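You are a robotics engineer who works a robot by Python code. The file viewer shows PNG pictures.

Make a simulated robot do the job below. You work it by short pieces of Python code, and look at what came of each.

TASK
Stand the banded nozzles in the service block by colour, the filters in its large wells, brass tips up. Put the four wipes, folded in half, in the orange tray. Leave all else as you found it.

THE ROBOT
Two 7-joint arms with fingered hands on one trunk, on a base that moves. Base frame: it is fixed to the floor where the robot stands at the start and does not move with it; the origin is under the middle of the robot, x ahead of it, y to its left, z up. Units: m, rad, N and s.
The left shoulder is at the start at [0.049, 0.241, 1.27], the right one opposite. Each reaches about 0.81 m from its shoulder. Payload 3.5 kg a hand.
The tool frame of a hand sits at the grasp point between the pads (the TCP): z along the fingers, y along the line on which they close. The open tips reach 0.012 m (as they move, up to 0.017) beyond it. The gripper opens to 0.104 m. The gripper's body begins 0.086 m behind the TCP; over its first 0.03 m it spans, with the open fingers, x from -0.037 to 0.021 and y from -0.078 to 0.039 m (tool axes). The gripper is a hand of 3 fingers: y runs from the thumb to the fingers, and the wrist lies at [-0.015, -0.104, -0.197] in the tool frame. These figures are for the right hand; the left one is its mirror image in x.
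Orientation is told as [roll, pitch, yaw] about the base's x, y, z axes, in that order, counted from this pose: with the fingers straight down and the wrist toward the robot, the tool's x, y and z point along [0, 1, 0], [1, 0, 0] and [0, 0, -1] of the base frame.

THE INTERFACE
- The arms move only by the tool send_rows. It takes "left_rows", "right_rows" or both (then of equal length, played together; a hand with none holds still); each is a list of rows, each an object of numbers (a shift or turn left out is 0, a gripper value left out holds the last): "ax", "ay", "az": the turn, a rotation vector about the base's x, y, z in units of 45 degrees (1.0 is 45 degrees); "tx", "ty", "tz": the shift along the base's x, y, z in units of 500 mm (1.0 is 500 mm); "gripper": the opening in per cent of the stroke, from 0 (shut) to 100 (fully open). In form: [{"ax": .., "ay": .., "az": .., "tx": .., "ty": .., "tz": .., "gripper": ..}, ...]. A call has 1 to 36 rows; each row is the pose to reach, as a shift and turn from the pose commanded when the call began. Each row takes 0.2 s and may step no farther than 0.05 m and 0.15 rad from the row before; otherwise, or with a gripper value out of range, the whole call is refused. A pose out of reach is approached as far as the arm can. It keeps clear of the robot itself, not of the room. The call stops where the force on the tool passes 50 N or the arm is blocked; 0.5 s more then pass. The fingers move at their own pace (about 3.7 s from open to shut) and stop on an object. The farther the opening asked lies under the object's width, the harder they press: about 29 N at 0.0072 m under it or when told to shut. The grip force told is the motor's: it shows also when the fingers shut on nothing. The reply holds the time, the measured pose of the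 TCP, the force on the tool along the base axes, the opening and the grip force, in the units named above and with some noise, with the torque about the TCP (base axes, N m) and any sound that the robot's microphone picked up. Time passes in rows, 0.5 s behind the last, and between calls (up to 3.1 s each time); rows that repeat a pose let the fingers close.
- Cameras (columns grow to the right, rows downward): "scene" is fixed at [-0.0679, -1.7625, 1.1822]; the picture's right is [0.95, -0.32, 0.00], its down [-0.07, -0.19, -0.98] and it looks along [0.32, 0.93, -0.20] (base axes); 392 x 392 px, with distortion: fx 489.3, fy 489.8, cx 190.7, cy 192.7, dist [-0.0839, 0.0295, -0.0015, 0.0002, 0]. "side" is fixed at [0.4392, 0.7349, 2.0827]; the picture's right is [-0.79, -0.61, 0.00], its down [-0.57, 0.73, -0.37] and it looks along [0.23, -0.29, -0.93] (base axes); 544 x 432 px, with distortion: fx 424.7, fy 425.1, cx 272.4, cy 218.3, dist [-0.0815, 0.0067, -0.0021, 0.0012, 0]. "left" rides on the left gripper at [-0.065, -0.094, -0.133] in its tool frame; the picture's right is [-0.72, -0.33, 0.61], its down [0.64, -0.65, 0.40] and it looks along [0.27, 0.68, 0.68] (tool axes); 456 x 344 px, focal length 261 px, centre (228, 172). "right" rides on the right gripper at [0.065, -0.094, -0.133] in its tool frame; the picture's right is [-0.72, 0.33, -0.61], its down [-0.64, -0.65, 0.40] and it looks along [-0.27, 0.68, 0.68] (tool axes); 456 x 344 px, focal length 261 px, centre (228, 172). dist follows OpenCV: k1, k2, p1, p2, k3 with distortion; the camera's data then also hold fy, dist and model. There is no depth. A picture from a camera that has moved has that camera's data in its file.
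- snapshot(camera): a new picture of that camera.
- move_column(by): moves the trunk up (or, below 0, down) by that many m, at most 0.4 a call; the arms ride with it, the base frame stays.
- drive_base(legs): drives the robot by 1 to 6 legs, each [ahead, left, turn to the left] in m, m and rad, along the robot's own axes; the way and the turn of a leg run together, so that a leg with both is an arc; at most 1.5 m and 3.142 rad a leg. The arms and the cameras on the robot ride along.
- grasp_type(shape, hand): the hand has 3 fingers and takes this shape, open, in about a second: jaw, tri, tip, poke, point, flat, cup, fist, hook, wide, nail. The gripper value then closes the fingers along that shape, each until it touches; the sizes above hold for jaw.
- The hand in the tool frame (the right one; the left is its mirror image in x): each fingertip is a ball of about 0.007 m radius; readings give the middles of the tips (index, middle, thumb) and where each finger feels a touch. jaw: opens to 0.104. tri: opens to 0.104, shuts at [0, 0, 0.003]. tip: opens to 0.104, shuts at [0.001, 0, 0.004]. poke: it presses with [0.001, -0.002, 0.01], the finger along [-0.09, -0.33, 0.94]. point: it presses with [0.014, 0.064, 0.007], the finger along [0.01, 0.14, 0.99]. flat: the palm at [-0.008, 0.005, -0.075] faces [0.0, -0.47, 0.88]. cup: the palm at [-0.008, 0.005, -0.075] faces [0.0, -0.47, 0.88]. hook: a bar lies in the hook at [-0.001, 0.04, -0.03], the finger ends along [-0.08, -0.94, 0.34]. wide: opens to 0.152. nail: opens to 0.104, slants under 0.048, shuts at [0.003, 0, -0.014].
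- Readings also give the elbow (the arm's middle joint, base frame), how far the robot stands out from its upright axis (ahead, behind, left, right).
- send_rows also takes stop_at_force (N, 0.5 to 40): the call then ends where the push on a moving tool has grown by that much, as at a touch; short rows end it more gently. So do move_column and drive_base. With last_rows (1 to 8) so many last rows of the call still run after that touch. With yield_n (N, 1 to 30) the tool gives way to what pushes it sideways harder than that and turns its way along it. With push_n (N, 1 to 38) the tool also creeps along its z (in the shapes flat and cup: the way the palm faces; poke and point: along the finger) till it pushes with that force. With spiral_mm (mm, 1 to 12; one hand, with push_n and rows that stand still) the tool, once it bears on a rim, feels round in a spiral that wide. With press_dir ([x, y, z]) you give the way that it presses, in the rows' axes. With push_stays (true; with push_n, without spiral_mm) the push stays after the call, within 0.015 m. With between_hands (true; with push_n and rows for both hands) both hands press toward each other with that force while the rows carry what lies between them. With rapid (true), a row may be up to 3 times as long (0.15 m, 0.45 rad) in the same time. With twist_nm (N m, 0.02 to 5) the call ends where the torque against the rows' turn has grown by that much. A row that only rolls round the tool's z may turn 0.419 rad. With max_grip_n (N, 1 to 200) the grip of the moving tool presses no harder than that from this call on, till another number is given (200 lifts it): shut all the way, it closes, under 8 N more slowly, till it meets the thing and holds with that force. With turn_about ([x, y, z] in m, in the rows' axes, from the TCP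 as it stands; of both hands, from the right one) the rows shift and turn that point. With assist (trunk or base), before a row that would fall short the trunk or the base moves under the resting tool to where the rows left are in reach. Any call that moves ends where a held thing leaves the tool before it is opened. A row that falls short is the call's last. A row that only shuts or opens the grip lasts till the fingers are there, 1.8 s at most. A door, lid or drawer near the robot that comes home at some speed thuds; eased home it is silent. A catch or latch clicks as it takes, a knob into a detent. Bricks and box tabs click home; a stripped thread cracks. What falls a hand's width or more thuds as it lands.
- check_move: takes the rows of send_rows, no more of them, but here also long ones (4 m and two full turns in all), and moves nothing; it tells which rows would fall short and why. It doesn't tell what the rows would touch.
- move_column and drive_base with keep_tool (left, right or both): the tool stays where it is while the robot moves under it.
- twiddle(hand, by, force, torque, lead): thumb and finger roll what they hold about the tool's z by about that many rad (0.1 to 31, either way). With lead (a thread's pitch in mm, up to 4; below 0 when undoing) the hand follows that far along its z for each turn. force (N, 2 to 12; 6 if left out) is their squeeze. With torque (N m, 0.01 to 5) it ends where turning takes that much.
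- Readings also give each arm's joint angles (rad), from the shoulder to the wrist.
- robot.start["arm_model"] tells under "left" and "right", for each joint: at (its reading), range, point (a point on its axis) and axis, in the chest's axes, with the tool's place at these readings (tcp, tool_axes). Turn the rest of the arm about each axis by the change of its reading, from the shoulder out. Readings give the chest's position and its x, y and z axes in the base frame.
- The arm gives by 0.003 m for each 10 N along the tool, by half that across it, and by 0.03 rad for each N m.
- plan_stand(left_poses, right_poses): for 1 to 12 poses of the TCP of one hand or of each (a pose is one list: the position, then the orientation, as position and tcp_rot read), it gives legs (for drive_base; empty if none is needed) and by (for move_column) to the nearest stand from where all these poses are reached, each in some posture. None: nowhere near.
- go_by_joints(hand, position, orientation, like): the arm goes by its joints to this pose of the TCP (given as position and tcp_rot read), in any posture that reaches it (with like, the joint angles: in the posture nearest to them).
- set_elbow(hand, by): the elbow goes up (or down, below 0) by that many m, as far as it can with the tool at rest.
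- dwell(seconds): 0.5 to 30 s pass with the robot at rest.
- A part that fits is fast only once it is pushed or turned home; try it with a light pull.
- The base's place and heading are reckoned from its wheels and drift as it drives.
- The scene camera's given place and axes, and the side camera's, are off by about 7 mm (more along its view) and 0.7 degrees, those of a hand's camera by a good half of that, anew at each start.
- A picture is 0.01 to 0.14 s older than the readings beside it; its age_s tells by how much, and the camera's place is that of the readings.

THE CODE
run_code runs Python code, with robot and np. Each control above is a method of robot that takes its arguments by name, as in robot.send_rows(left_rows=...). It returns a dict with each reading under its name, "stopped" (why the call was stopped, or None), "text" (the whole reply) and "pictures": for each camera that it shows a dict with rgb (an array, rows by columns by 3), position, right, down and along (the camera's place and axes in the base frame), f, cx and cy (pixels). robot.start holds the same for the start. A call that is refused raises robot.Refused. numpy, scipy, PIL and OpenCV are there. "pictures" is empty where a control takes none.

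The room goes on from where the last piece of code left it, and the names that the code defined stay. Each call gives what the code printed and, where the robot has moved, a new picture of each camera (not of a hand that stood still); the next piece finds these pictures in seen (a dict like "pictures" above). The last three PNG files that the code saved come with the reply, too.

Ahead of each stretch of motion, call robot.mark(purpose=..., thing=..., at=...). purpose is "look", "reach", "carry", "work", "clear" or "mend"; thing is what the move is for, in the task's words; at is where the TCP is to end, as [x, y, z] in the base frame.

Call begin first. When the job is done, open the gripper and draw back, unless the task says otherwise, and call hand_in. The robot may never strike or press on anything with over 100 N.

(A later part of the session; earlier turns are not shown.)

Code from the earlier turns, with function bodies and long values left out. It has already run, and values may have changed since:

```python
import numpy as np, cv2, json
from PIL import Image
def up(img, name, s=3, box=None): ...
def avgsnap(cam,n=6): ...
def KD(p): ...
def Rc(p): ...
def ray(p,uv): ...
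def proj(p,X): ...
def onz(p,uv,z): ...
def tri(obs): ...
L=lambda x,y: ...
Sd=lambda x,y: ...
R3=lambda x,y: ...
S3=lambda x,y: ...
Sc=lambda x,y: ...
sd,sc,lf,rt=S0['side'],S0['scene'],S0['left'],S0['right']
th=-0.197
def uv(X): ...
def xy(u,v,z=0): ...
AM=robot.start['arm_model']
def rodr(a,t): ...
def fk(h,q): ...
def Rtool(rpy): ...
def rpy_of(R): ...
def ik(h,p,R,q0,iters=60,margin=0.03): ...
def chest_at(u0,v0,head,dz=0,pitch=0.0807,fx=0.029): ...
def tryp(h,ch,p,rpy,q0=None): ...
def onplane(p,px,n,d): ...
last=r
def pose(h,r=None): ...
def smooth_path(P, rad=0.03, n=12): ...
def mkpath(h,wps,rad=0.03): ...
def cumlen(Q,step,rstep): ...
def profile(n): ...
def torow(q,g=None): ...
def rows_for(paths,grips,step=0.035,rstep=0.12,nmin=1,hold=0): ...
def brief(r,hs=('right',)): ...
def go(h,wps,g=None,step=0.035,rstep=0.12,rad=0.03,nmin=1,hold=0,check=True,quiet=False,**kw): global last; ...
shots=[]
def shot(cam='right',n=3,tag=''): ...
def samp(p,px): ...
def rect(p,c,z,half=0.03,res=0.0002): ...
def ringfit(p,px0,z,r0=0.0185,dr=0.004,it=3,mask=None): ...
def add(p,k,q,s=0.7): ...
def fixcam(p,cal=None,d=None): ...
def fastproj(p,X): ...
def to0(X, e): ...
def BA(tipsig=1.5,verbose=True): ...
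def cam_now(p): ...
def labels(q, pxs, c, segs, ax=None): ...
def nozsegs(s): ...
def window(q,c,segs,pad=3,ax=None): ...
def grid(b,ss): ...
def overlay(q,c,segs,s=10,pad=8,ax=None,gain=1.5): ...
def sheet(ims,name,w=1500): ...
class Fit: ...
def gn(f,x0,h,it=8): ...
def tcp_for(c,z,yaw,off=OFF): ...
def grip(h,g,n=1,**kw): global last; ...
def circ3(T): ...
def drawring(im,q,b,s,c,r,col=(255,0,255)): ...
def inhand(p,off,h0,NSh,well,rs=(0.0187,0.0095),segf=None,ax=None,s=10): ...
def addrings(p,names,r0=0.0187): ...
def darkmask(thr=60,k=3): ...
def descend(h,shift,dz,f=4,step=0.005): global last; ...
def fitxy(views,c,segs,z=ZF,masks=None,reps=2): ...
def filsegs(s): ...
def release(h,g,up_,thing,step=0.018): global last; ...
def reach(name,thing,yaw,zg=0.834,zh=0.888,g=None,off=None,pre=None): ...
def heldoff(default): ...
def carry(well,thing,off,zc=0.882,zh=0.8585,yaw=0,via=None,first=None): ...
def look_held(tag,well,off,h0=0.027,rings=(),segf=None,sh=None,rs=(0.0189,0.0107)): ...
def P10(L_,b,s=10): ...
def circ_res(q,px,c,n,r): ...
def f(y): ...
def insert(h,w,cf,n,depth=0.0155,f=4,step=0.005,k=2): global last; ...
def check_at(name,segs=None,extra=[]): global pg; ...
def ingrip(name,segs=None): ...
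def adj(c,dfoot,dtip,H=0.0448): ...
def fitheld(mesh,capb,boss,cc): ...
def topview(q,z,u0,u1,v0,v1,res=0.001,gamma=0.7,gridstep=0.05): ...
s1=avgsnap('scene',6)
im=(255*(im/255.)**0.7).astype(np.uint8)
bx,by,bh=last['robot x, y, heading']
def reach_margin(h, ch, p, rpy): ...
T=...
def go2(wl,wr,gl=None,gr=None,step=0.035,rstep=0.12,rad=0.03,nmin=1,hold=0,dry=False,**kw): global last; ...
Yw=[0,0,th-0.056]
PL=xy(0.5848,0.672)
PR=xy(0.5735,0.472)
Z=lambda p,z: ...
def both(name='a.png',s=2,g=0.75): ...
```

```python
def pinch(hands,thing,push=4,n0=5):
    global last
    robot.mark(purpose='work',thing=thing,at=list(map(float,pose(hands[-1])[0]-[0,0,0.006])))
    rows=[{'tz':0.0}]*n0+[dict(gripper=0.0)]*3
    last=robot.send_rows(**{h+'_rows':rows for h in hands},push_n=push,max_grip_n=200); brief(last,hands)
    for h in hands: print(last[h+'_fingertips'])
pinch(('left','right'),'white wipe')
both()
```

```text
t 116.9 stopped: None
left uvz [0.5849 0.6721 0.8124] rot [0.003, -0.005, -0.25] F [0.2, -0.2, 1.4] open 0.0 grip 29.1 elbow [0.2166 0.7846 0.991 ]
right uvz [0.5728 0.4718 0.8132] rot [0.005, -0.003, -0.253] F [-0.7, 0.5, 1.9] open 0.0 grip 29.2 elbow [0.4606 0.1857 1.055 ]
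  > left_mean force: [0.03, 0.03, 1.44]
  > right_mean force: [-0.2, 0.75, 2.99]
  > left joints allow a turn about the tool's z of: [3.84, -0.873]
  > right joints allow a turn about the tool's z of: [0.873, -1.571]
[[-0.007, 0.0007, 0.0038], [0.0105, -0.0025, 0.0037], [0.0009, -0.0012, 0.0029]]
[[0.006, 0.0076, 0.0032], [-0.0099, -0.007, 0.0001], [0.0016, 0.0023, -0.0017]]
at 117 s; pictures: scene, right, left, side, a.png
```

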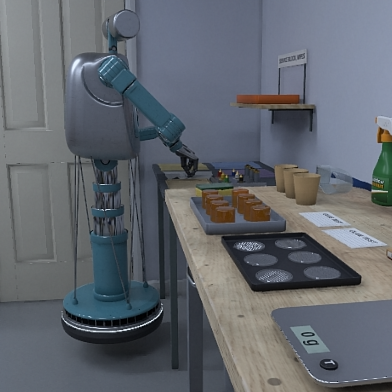

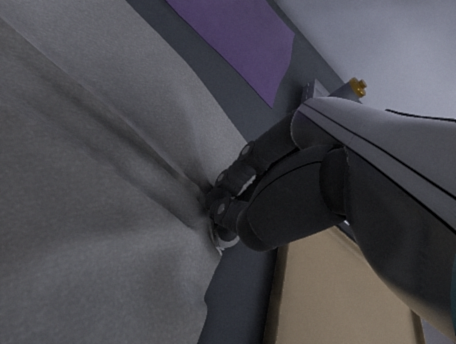

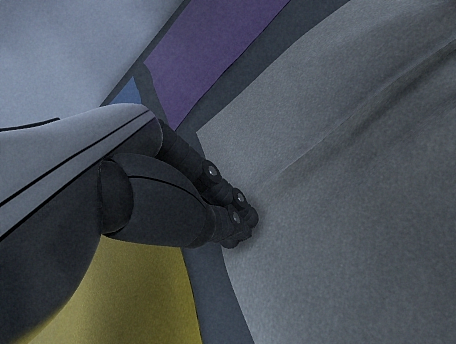

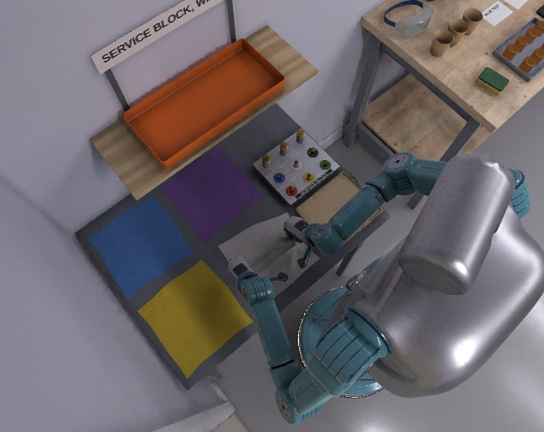

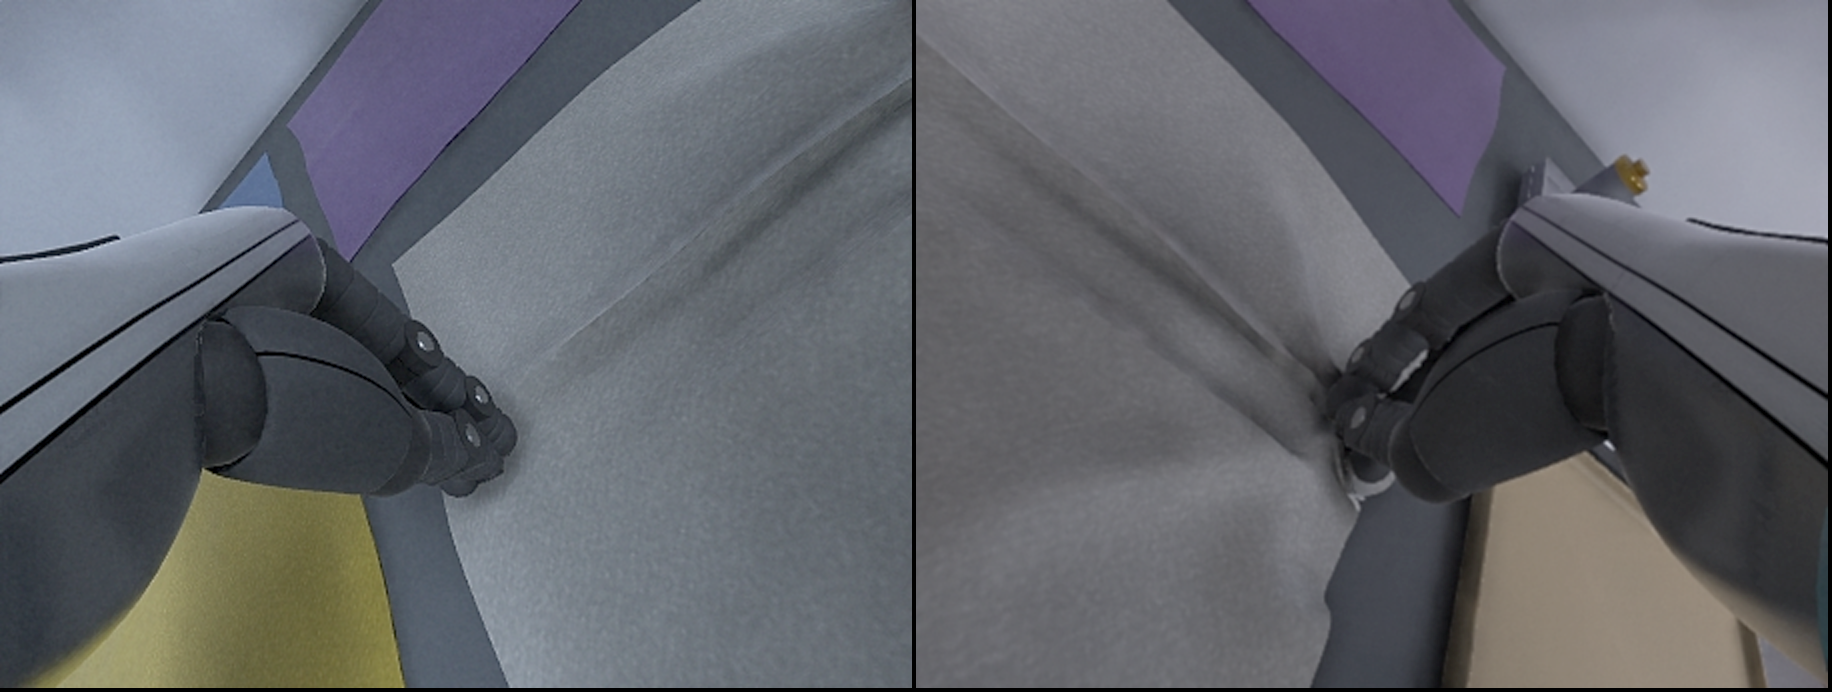

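```python
print(last['text'])
def zoom(c_,box,s=6,n=6,g=0.55):
    p=avgsnap(c_,n); return (255*(cv2.resize(p['rgb'][box[1]:box[3],box[0]:box[2]],None,fx=s,fy=s,interpolation=cv2.INTER_CUBIC)/255.)**g).astype(np.uint8)
sheet([zoom('left',(170,130,310,290)),zoom('right',(150,130,290,290))],'a.png',2000)
sheet([zoom('side',(190,180,340,330),6),zoom('scene',(150,130,250,200),8)],'b.png',2000)
```

```text
time: 116.9
left_position: [0.7051, 0.5446, 0.8124]
left_tcp_rot: [0.003, -0.005, -0.25]
left_wrist_force: [0.2, -0.2, 1.4]
left_mean force: [0.03, 0.03, 1.44]
left_ft_torque: [-0.03, 0.11, -0.02]
left_opening: 0.0
left_finger_force: 29.1
left_shape: jaw
left_fingertips: [[-0.007, 0.0007, 0.0038], [0.0105, -0.0025, 0.0037], [0.0009, -0.0012, 0.0029]]
left_joint angles: [-0.099, 0.417, -0.236, 2.032, 0.143, -1.117, 0.351]
left_elbow: [0.366, 0.727, 0.991]
right_position: [0.6541, 0.3506, 0.8132]
right_tcp_rot: [0.005, -0.003, -0.253]
right_wrist_force: [-0.7, 0.5, 1.9]
right_mean force: [-0.2, 0.75, 2.99]
right_ft_torque: [-0.02, -0.05, -0.02]
right_opening: 0.0
right_finger_force: 29.2
right_shape: jaw
right_fingertips: [[0.006, 0.0076, 0.0032], [-0.0099, -0.007, 0.0001], [0.0016, 0.0023, -0.0017]]
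right_joint angles: [0.871, 0.11, -1.66, 1.644, 0.134, -1.56, 1.71]
right_elbow: [0.488, 0.092, 1.055]
left joints allow a turn about the tool's z of: [3.84, -0.873]
right joints allow a turn about the tool's z of: [0.873, -1.571]
trunk travel left (down, up): [-0.365, 0.389]
robot x, y, heading: [0.2711, 0.3792, -0.184]
stands out: [0.44, 0.24, 0.42, 0.31]
chest position: [0.3031, 0.3757, 1.2714]
chest axes: [[0.9798, -0.1828, -0.0809], [0.1834, 0.983, 0.0], [0.0795, -0.0148, 0.9967]]
at 117 s; pictures: a.png, b.png
```

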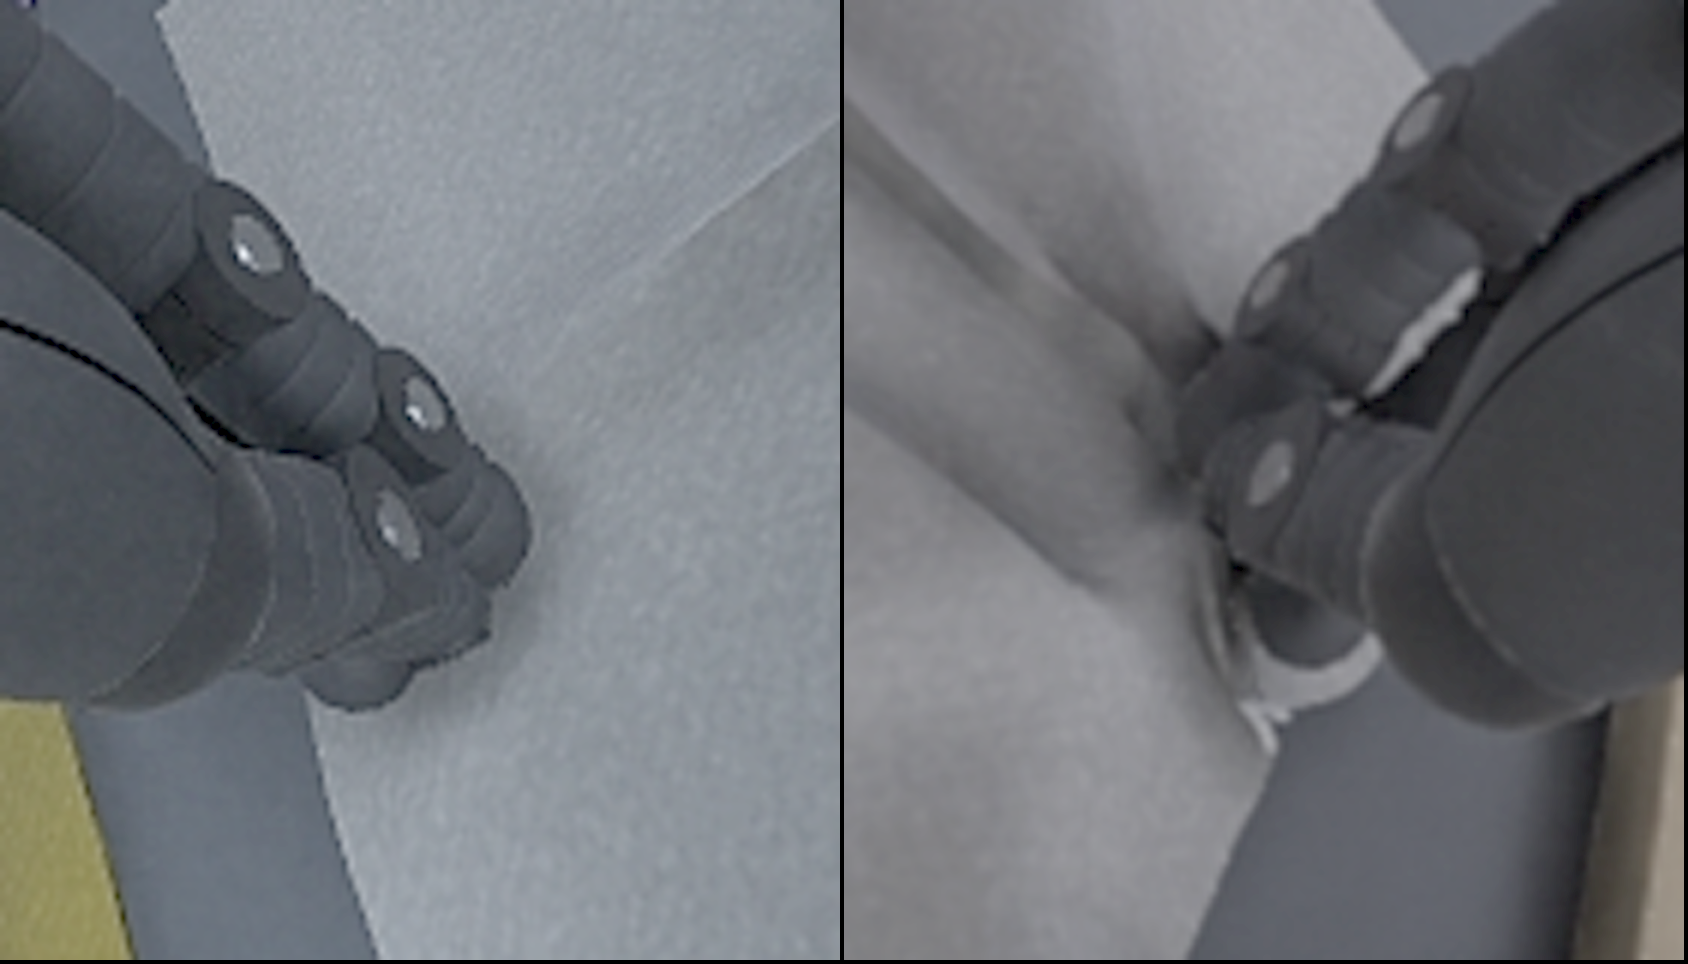

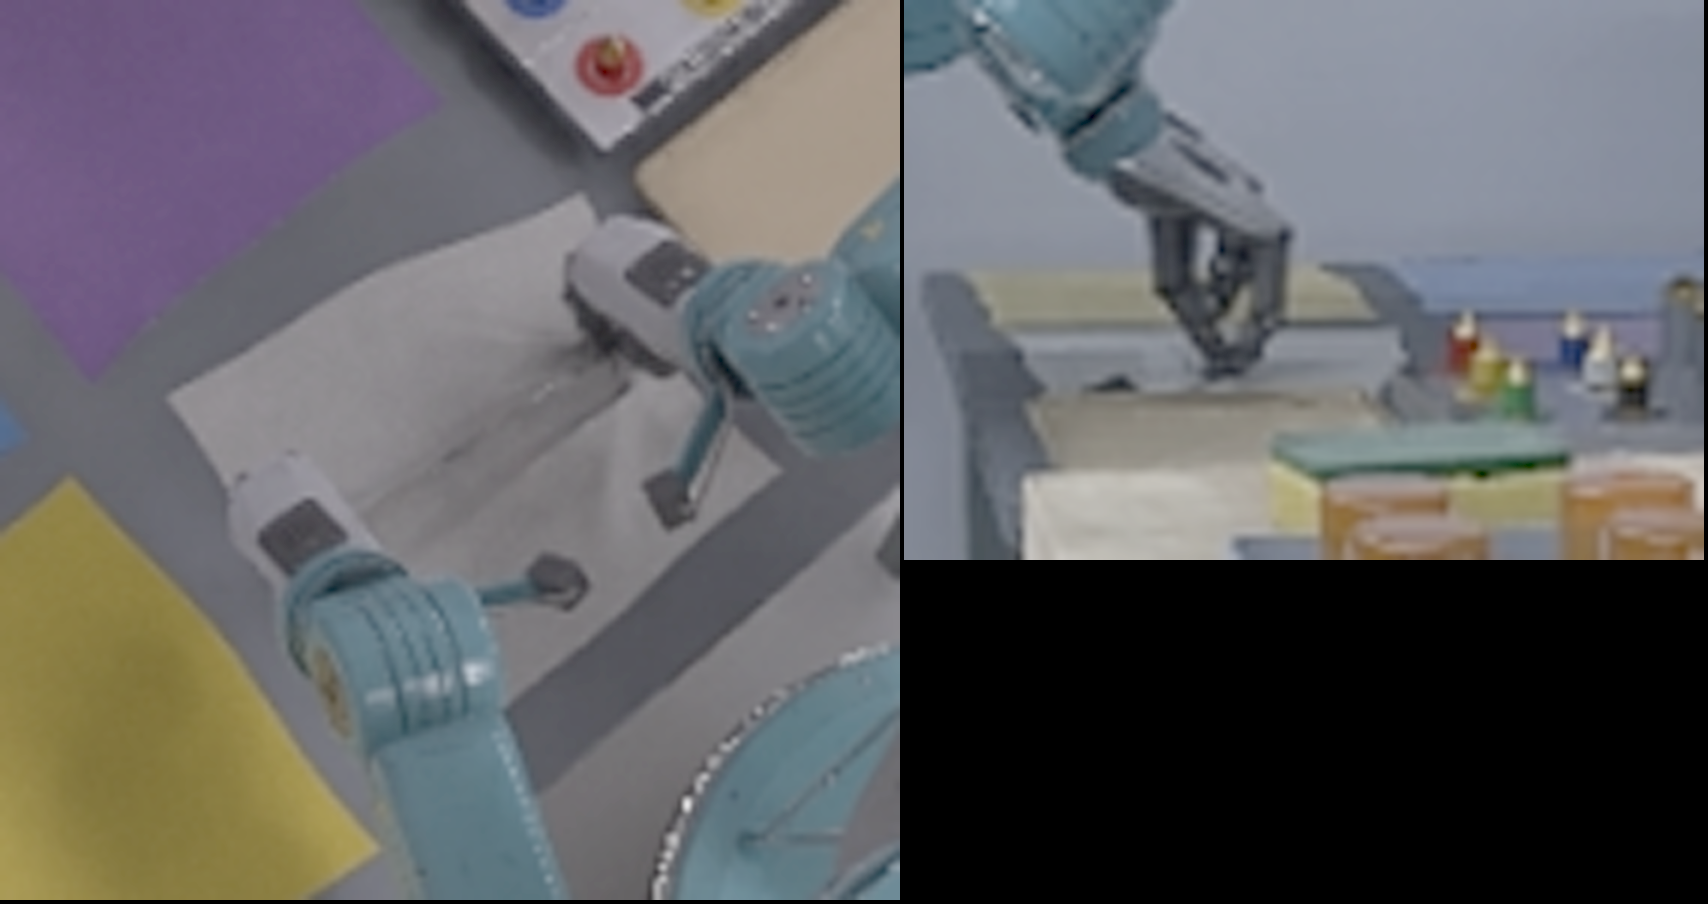

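```python
robot.mark(purpose='mend',thing='white wipe',at=list(map(float,pose('left')[0])))
last=robot.send_rows(left_rows=[torow([0,0,0.004,0,0,0],45),torow([0,0,0.004,0,0,0],45)]+[torow([0,0,0.004,0,0,0],45)]*5+[torow([0,0,0.0,0,0,0],45)]); brief(last,('left',))
last=robot.send_rows(left_rows=[{'tz':0.0}]*6,push_n=5,push_stays=True); brief(last,('left',)); print(last['left_fingertips'])
sheet([zoom('left',(170,130,310,290))],'a.png',2000)
```

```text
t 118.9 stopped: None
left uvz [0.5848 0.672  0.813 ] rot [0.003, -0.005, -0.25] F [-0.1, 0.6, 3.0] open 0.0438 grip 0.0 elbow [0.2166 0.7846 0.991 ]
  > left joints allow a turn about the tool's z of: [3.84, -0.873]
t 119.7 stopped: stopped in row 2 (right hand): the held thing left the tool; the commanded pose is now the measured one
left uvz [0.5845 0.672  0.8128] rot [0.003, -0.005, -0.25] F [0.0, 0.3, 1.2] open 0.0476 grip 0.1 elbow [0.2166 0.7846 0.991 ]
  > left_mean force: [-0.05, 0.15, 2.7]
  > right_mean force: [-1.04, 0.39, 1.7]
  > left joints allow a turn about the tool's z of: [3.84, -0.698]
  > stopped in row 2 (right hand): the held thing left the tool; the commanded pose is now the measured one
[[-0.0057, 0.03, 0.0045], [0.0103, 0.0308, 0.0041], [-0.0009, -0.0315, 0.003]]
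at 120 s; pictures: scene, left, side, a.png
```

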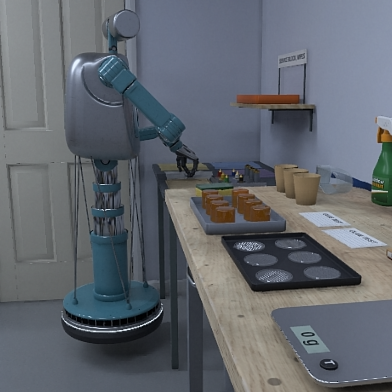

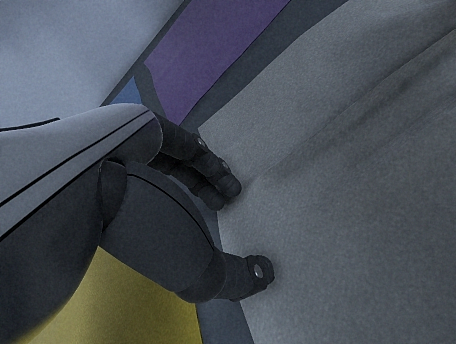

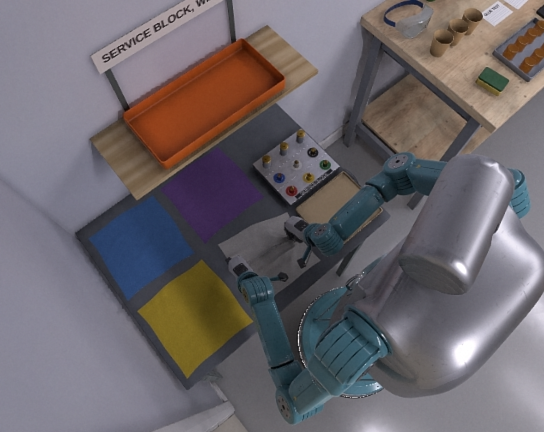

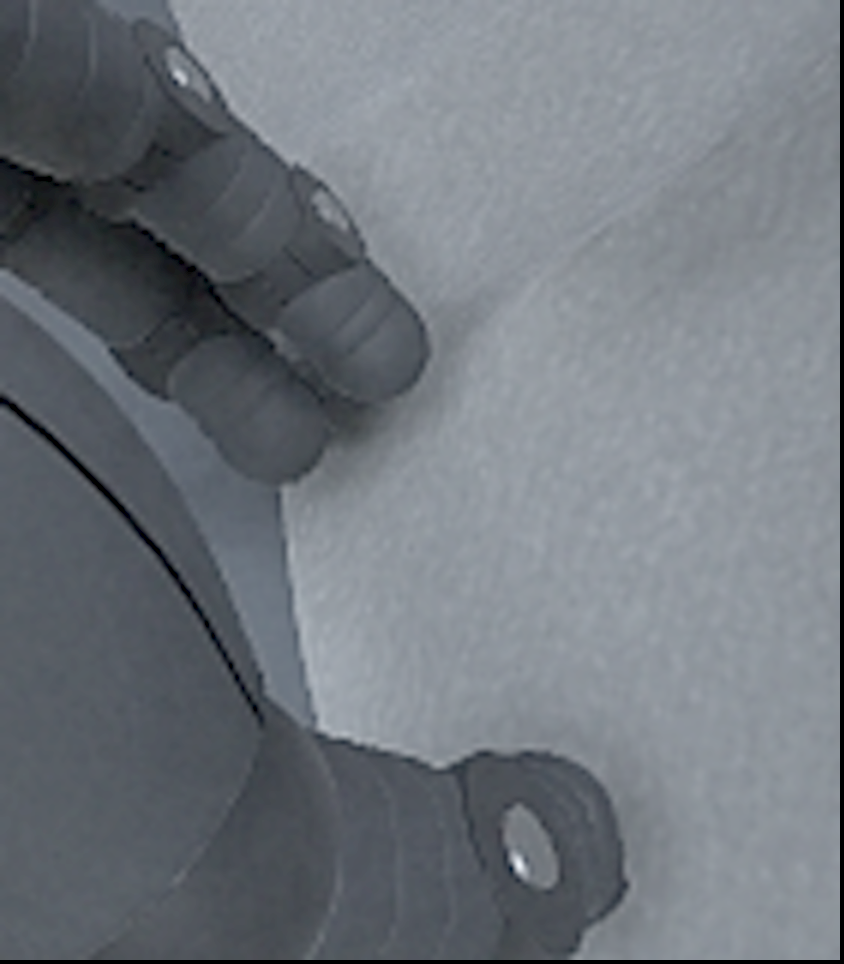

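```python
print(last['text'])
sheet([zoom('right',(150,130,290,290)),zoom('side',(190,180,340,330),6)],'a.png',2000)
```

```text
time: 119.7
left_position: [0.7047, 0.5446, 0.8128]
left_tcp_rot: [0.003, -0.005, -0.25]
left_wrist_force: [0.0, 0.3, 1.2]
left_mean force: [-0.05, 0.15, 2.7]
left_ft_torque: [-0.02, 0.02, 0.01]
left_opening: 0.0476
left_finger_force: 0.1
left_shape: jaw
left_fingertips: [[-0.0057, 0.03, 0.0045], [0.0103, 0.0308, 0.0041], [-0.0009, -0.0315, 0.003]]
left_joint angles: [-0.099, 0.417, -0.234, 2.033, 0.141, -1.119, 0.351]
left_elbow: [0.366, 0.727, 0.991]
right_position: [0.6541, 0.3505, 0.8133]
right_tcp_rot: [0.005, -0.003, -0.253]
right_wrist_force: [-0.8, 0.1, 1.0]
right_mean force: [-1.04, 0.39, 1.7]
right_ft_torque: [-0.01, -0.04, -0.01]
right_opening: 0.0
right_finger_force: 28.4
right_shape: jaw
right_fingertips: [[0.006, 0.0076, 0.0032], [-0.0096, -0.0092, -0.0019], [0.0016, 0.0023, -0.0017]]
right_joint angles: [0.871, 0.11, -1.66, 1.644, 0.134, -1.56, 1.71]
right_elbow: [0.488, 0.092, 1.055]
left joints allow a turn about the tool's z of: [3.84, -0.698]
trunk travel left (down, up): [-0.366, 0.389]
robot x, y, heading: [0.2711, 0.3792, -0.184]
stands out: [0.46, 0.24, 0.42, 0.31]
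chest position: [0.303, 0.3757, 1.2714]
chest axes: [[0.9798, -0.1827, -0.0808], [0.1833, 0.9831, 0.0], [0.0795, -0.0149, 0.9967]]
stopped in row 2 (right hand): the held thing left the tool; the commanded pose is now the measured one
at 120 s; pictures: a.png
```

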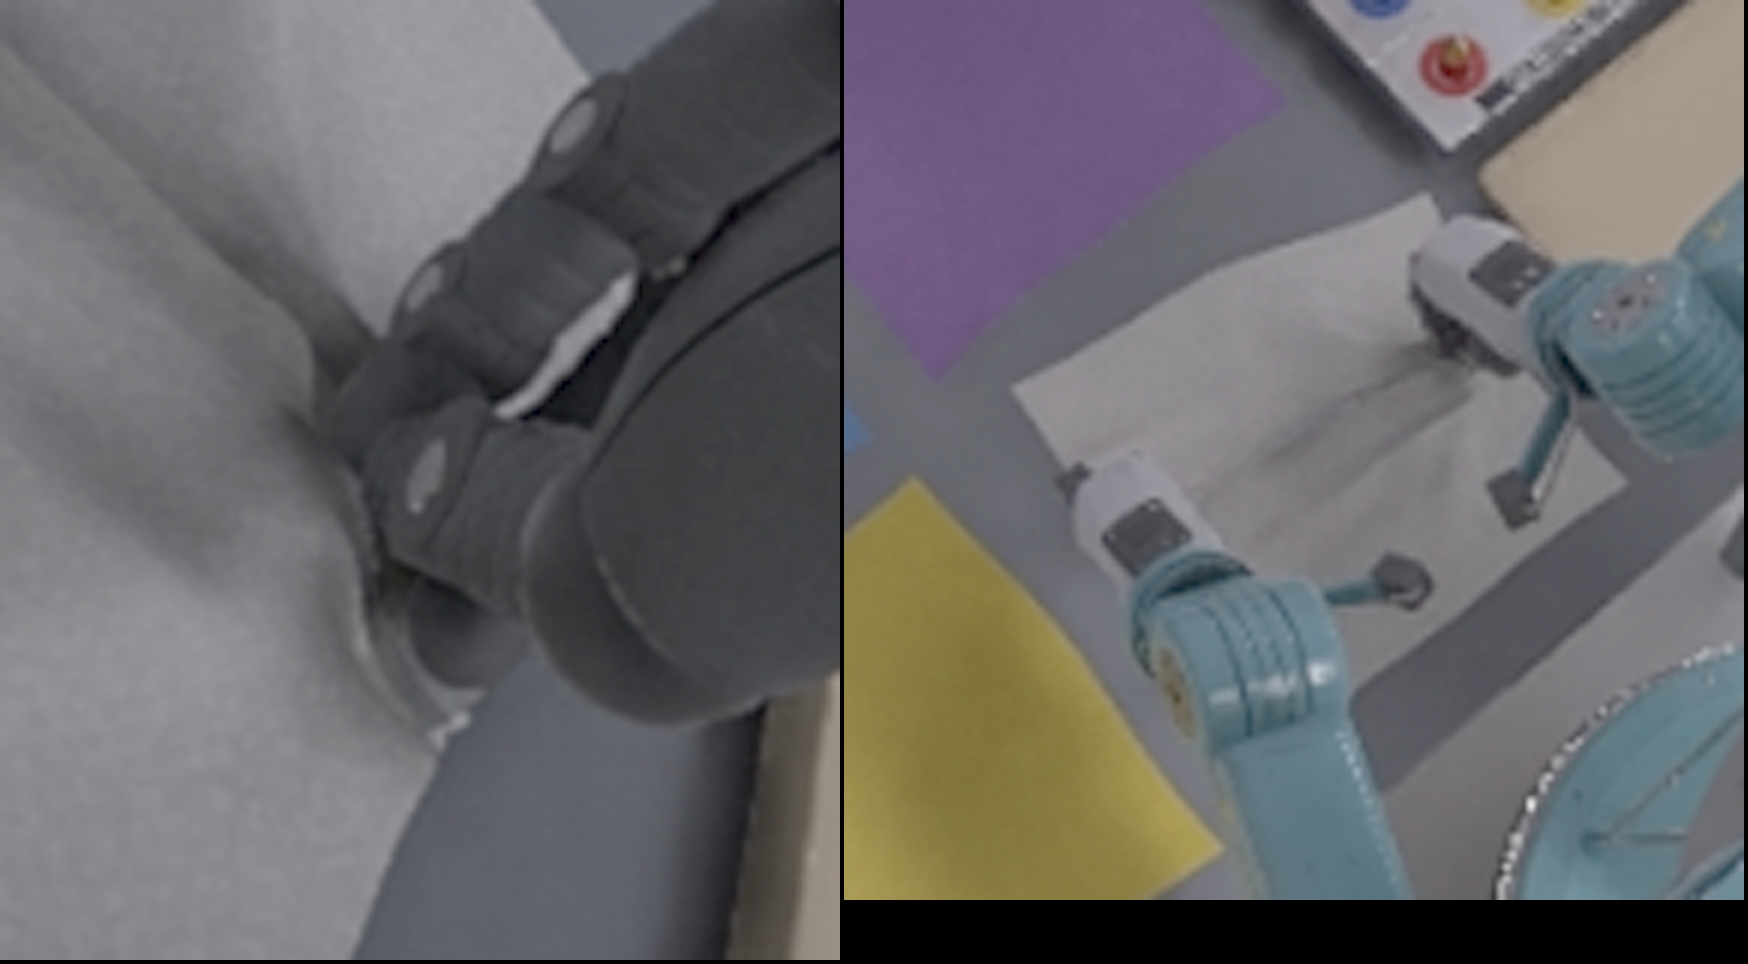

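```python
robot.mark(purpose='mend',thing='white wipe',at=list(map(float,pose('right')[0]+[0,0,0.02])))
rows=[torow([0,0,z_,0,0,0],45) for z_ in (0.0,0.002,0.008,0.015,0.02)]
last=robot.send_rows(left_rows=rows,right_rows=rows); brief(last,('left','right'))
last=robot.grasp_type(shape='tip',hand='right'); last=robot.grasp_type(shape='tip',hand='left'); brief(last,('left','right'))
print(last['left_fingertips'],last['right_fingertips'])
both()
s1=avgsnap('side',4); s1['cam']='side'; s1['ep']=0
sheet([topview(cam_now(s1),0.8032,0.4,0.8,0.38,0.78,0.0005)],'b.png')
```

```text
t 122.1 stopped: None
left uvz [0.5856 0.6721 0.8327] rot [0.003, -0.005, -0.25] F [0.1, -0.1, 0.1] open 0.0476 grip 0.1 elbow [0.2211 0.7875 0.992 ]
right uvz [0.5731 0.4714 0.8335] rot [0.003, -0.003, -0.253] F [-0.2, -0.1, -0.4] open 0.0473 grip 0.0 elbow [0.4651 0.1836 1.059 ]
  > left joints allow a turn about the tool's z of: [4.014, -0.873]
  > right joints allow a turn about the tool's z of: [1.745, -1.571]
t 123.9 stopped: None
left uvz [0.5852 0.672  0.8324] rot [0.003, -0.004, -0.25] F [0.1, 0.3, -0.2] open 0.0908 grip 0.0 elbow [0.2202 0.7873 0.992 ]
right uvz [0.5729 0.4716 0.8334] rot [0.003, -0.003, -0.253] F [-0.3, -0.1, -0.5] open 0.0916 grip 0.0 elbow [0.4651 0.1836 1.059 ]
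[[0.0, 0.0587, 0.0017], [0.0091, -0.0048, -0.0414], [-0.0002, -0.0581, 0.0017]] [[0.0001, 0.0581, 0.0017], [-0.0093, -0.0049, -0.0468], [0.0001, -0.0589, 0.0016]]
at 125 s; pictures: scene, right, left, side, a.png, b.png
```

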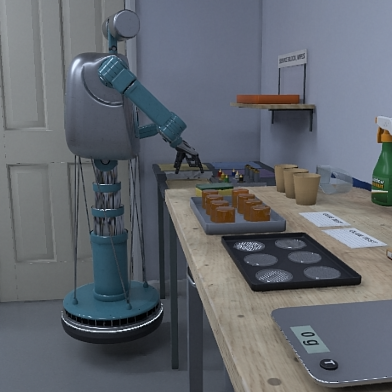

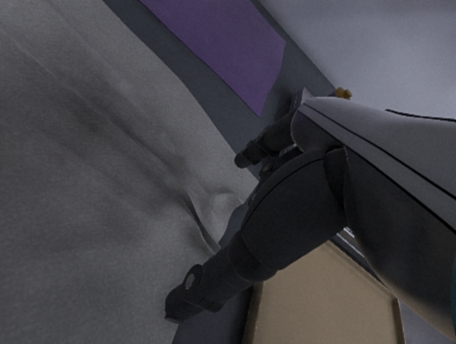

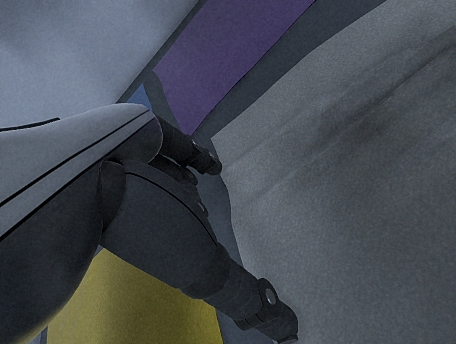

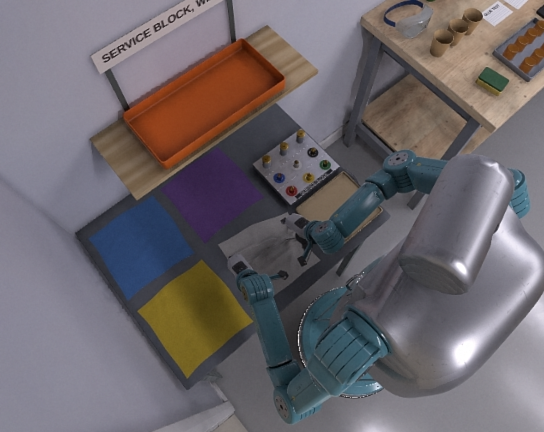

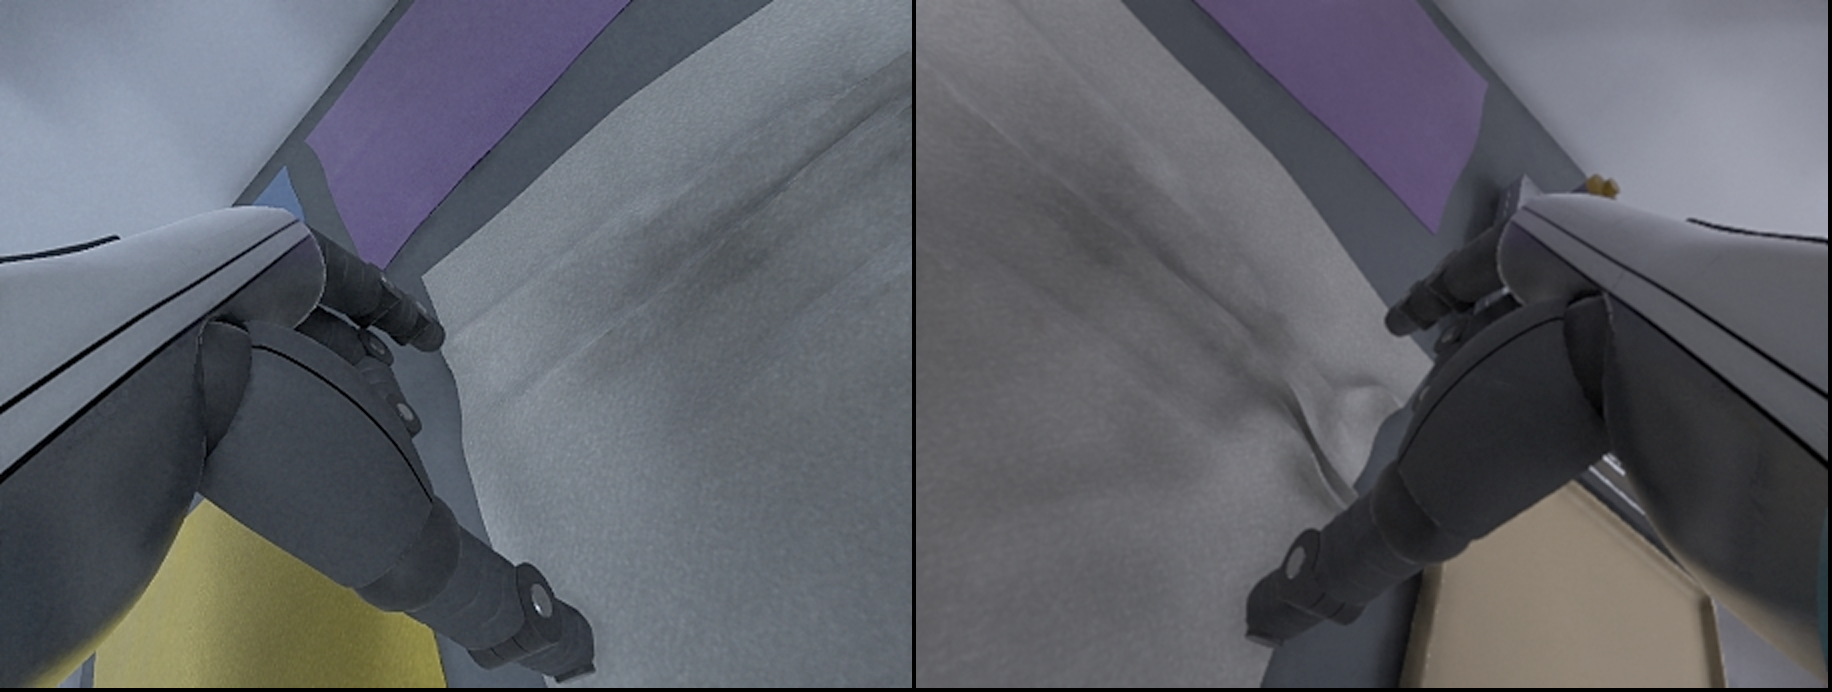

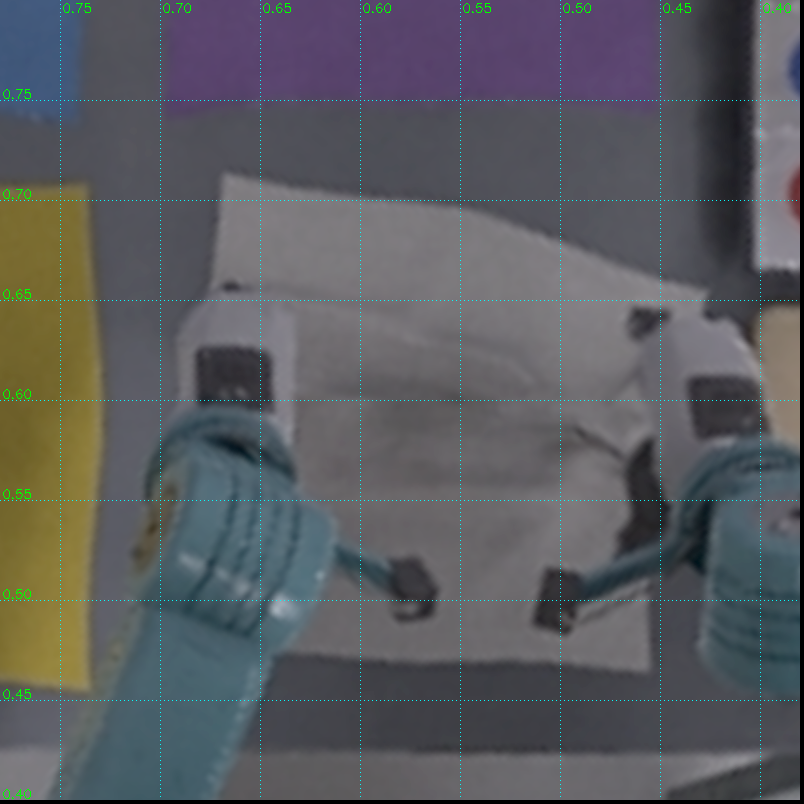

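```python
pl,pr=shots[-2],shots[-1]
sheet([topview(cam_now(pl),0.8032,0.44,0.76,0.55,0.76,0.00035,gamma=0.6,gridstep=0.02),topview(cam_now(pr),0.8032,0.44,0.76,0.40,0.61,0.00035,gamma=0.6,gridstep=0.02)],'a.png',2000)
sheet([zoom('right',(140,140,280,300),7)],'b.png')
```

```text
at 127 s; pictures: a.png, b.png
```

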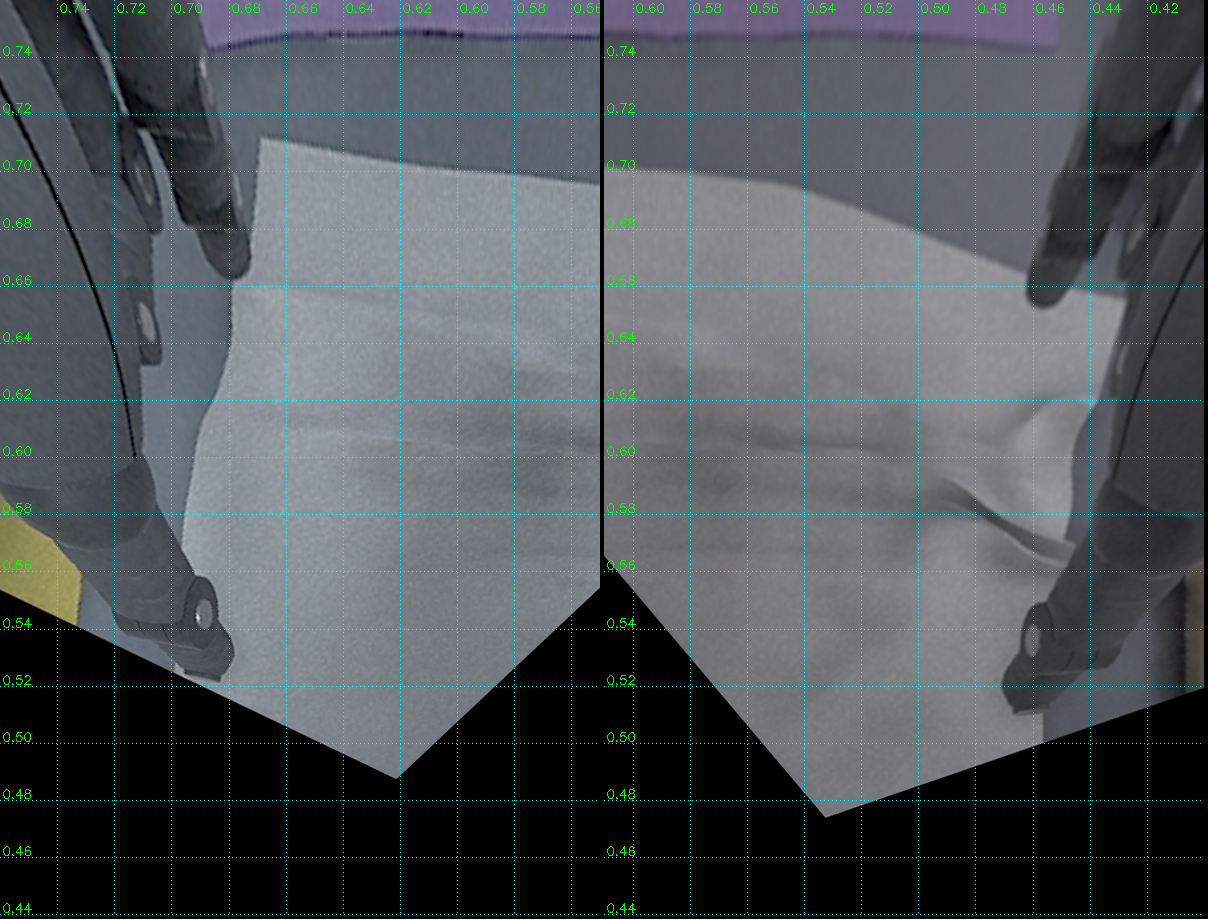

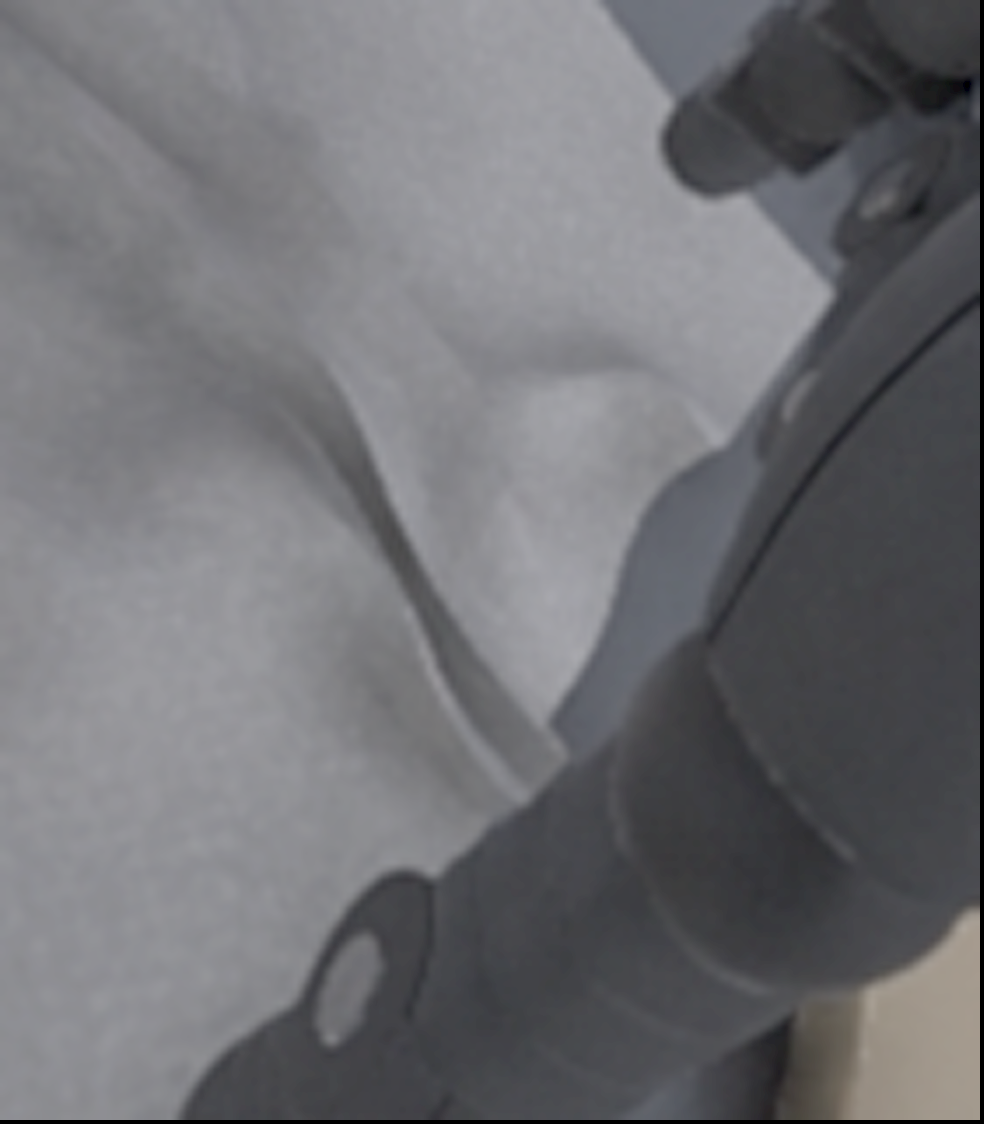

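```python
PL=xy(0.589,0.669);PR=xy(0.566,0.470); Yw=[0,0,th-0.09]
robot.mark(purpose='mend',thing='white wipe',at=list(map(float,Z(PR,0.812))))
go2([(Z(PL,0.829),Yw),(Z(PL,0.8145),None)],[(Z(PR,0.831),Yw),(Z(PR,0.8155),None)],40,30,nmin=13)
print(last['left_fingertips'],last['right_fingertips'])
sheet([zoom('left',(170,130,310,290)),zoom('right',(150,130,290,290))],'a.png',2000)
```

```text
t 130.2 stopped: None
left uvz [0.5891 0.6692 0.8149] rot [0.004, -0.003, -0.284] F [0.0, 0.5, 0.5] open 0.0429 grip 0.0 elbow [0.2233 0.7869 0.992 ]
right uvz [0.5661 0.47   0.8152] rot [0.005, -0.004, -0.283] F [0.1, 0.5, 0.4] open 0.0322 grip 0.1 elbow [0.4555 0.1857 1.05  ]
  > left joints allow a turn about the tool's z of: [3.84, -0.873]
  > right joints allow a turn about the tool's z of: [1.222, -1.571]
[[-0.0004, 0.0283, 0.0038], [0.0077, -0.004, -0.0471], [0.0001, -0.0285, 0.0028]] [[0.0, 0.0226, 0.0046], [-0.0093, -0.0049, -0.0468], [0.0, -0.0236, 0.003]]
at 130 s; pictures: scene, right, left, side, a.png
```

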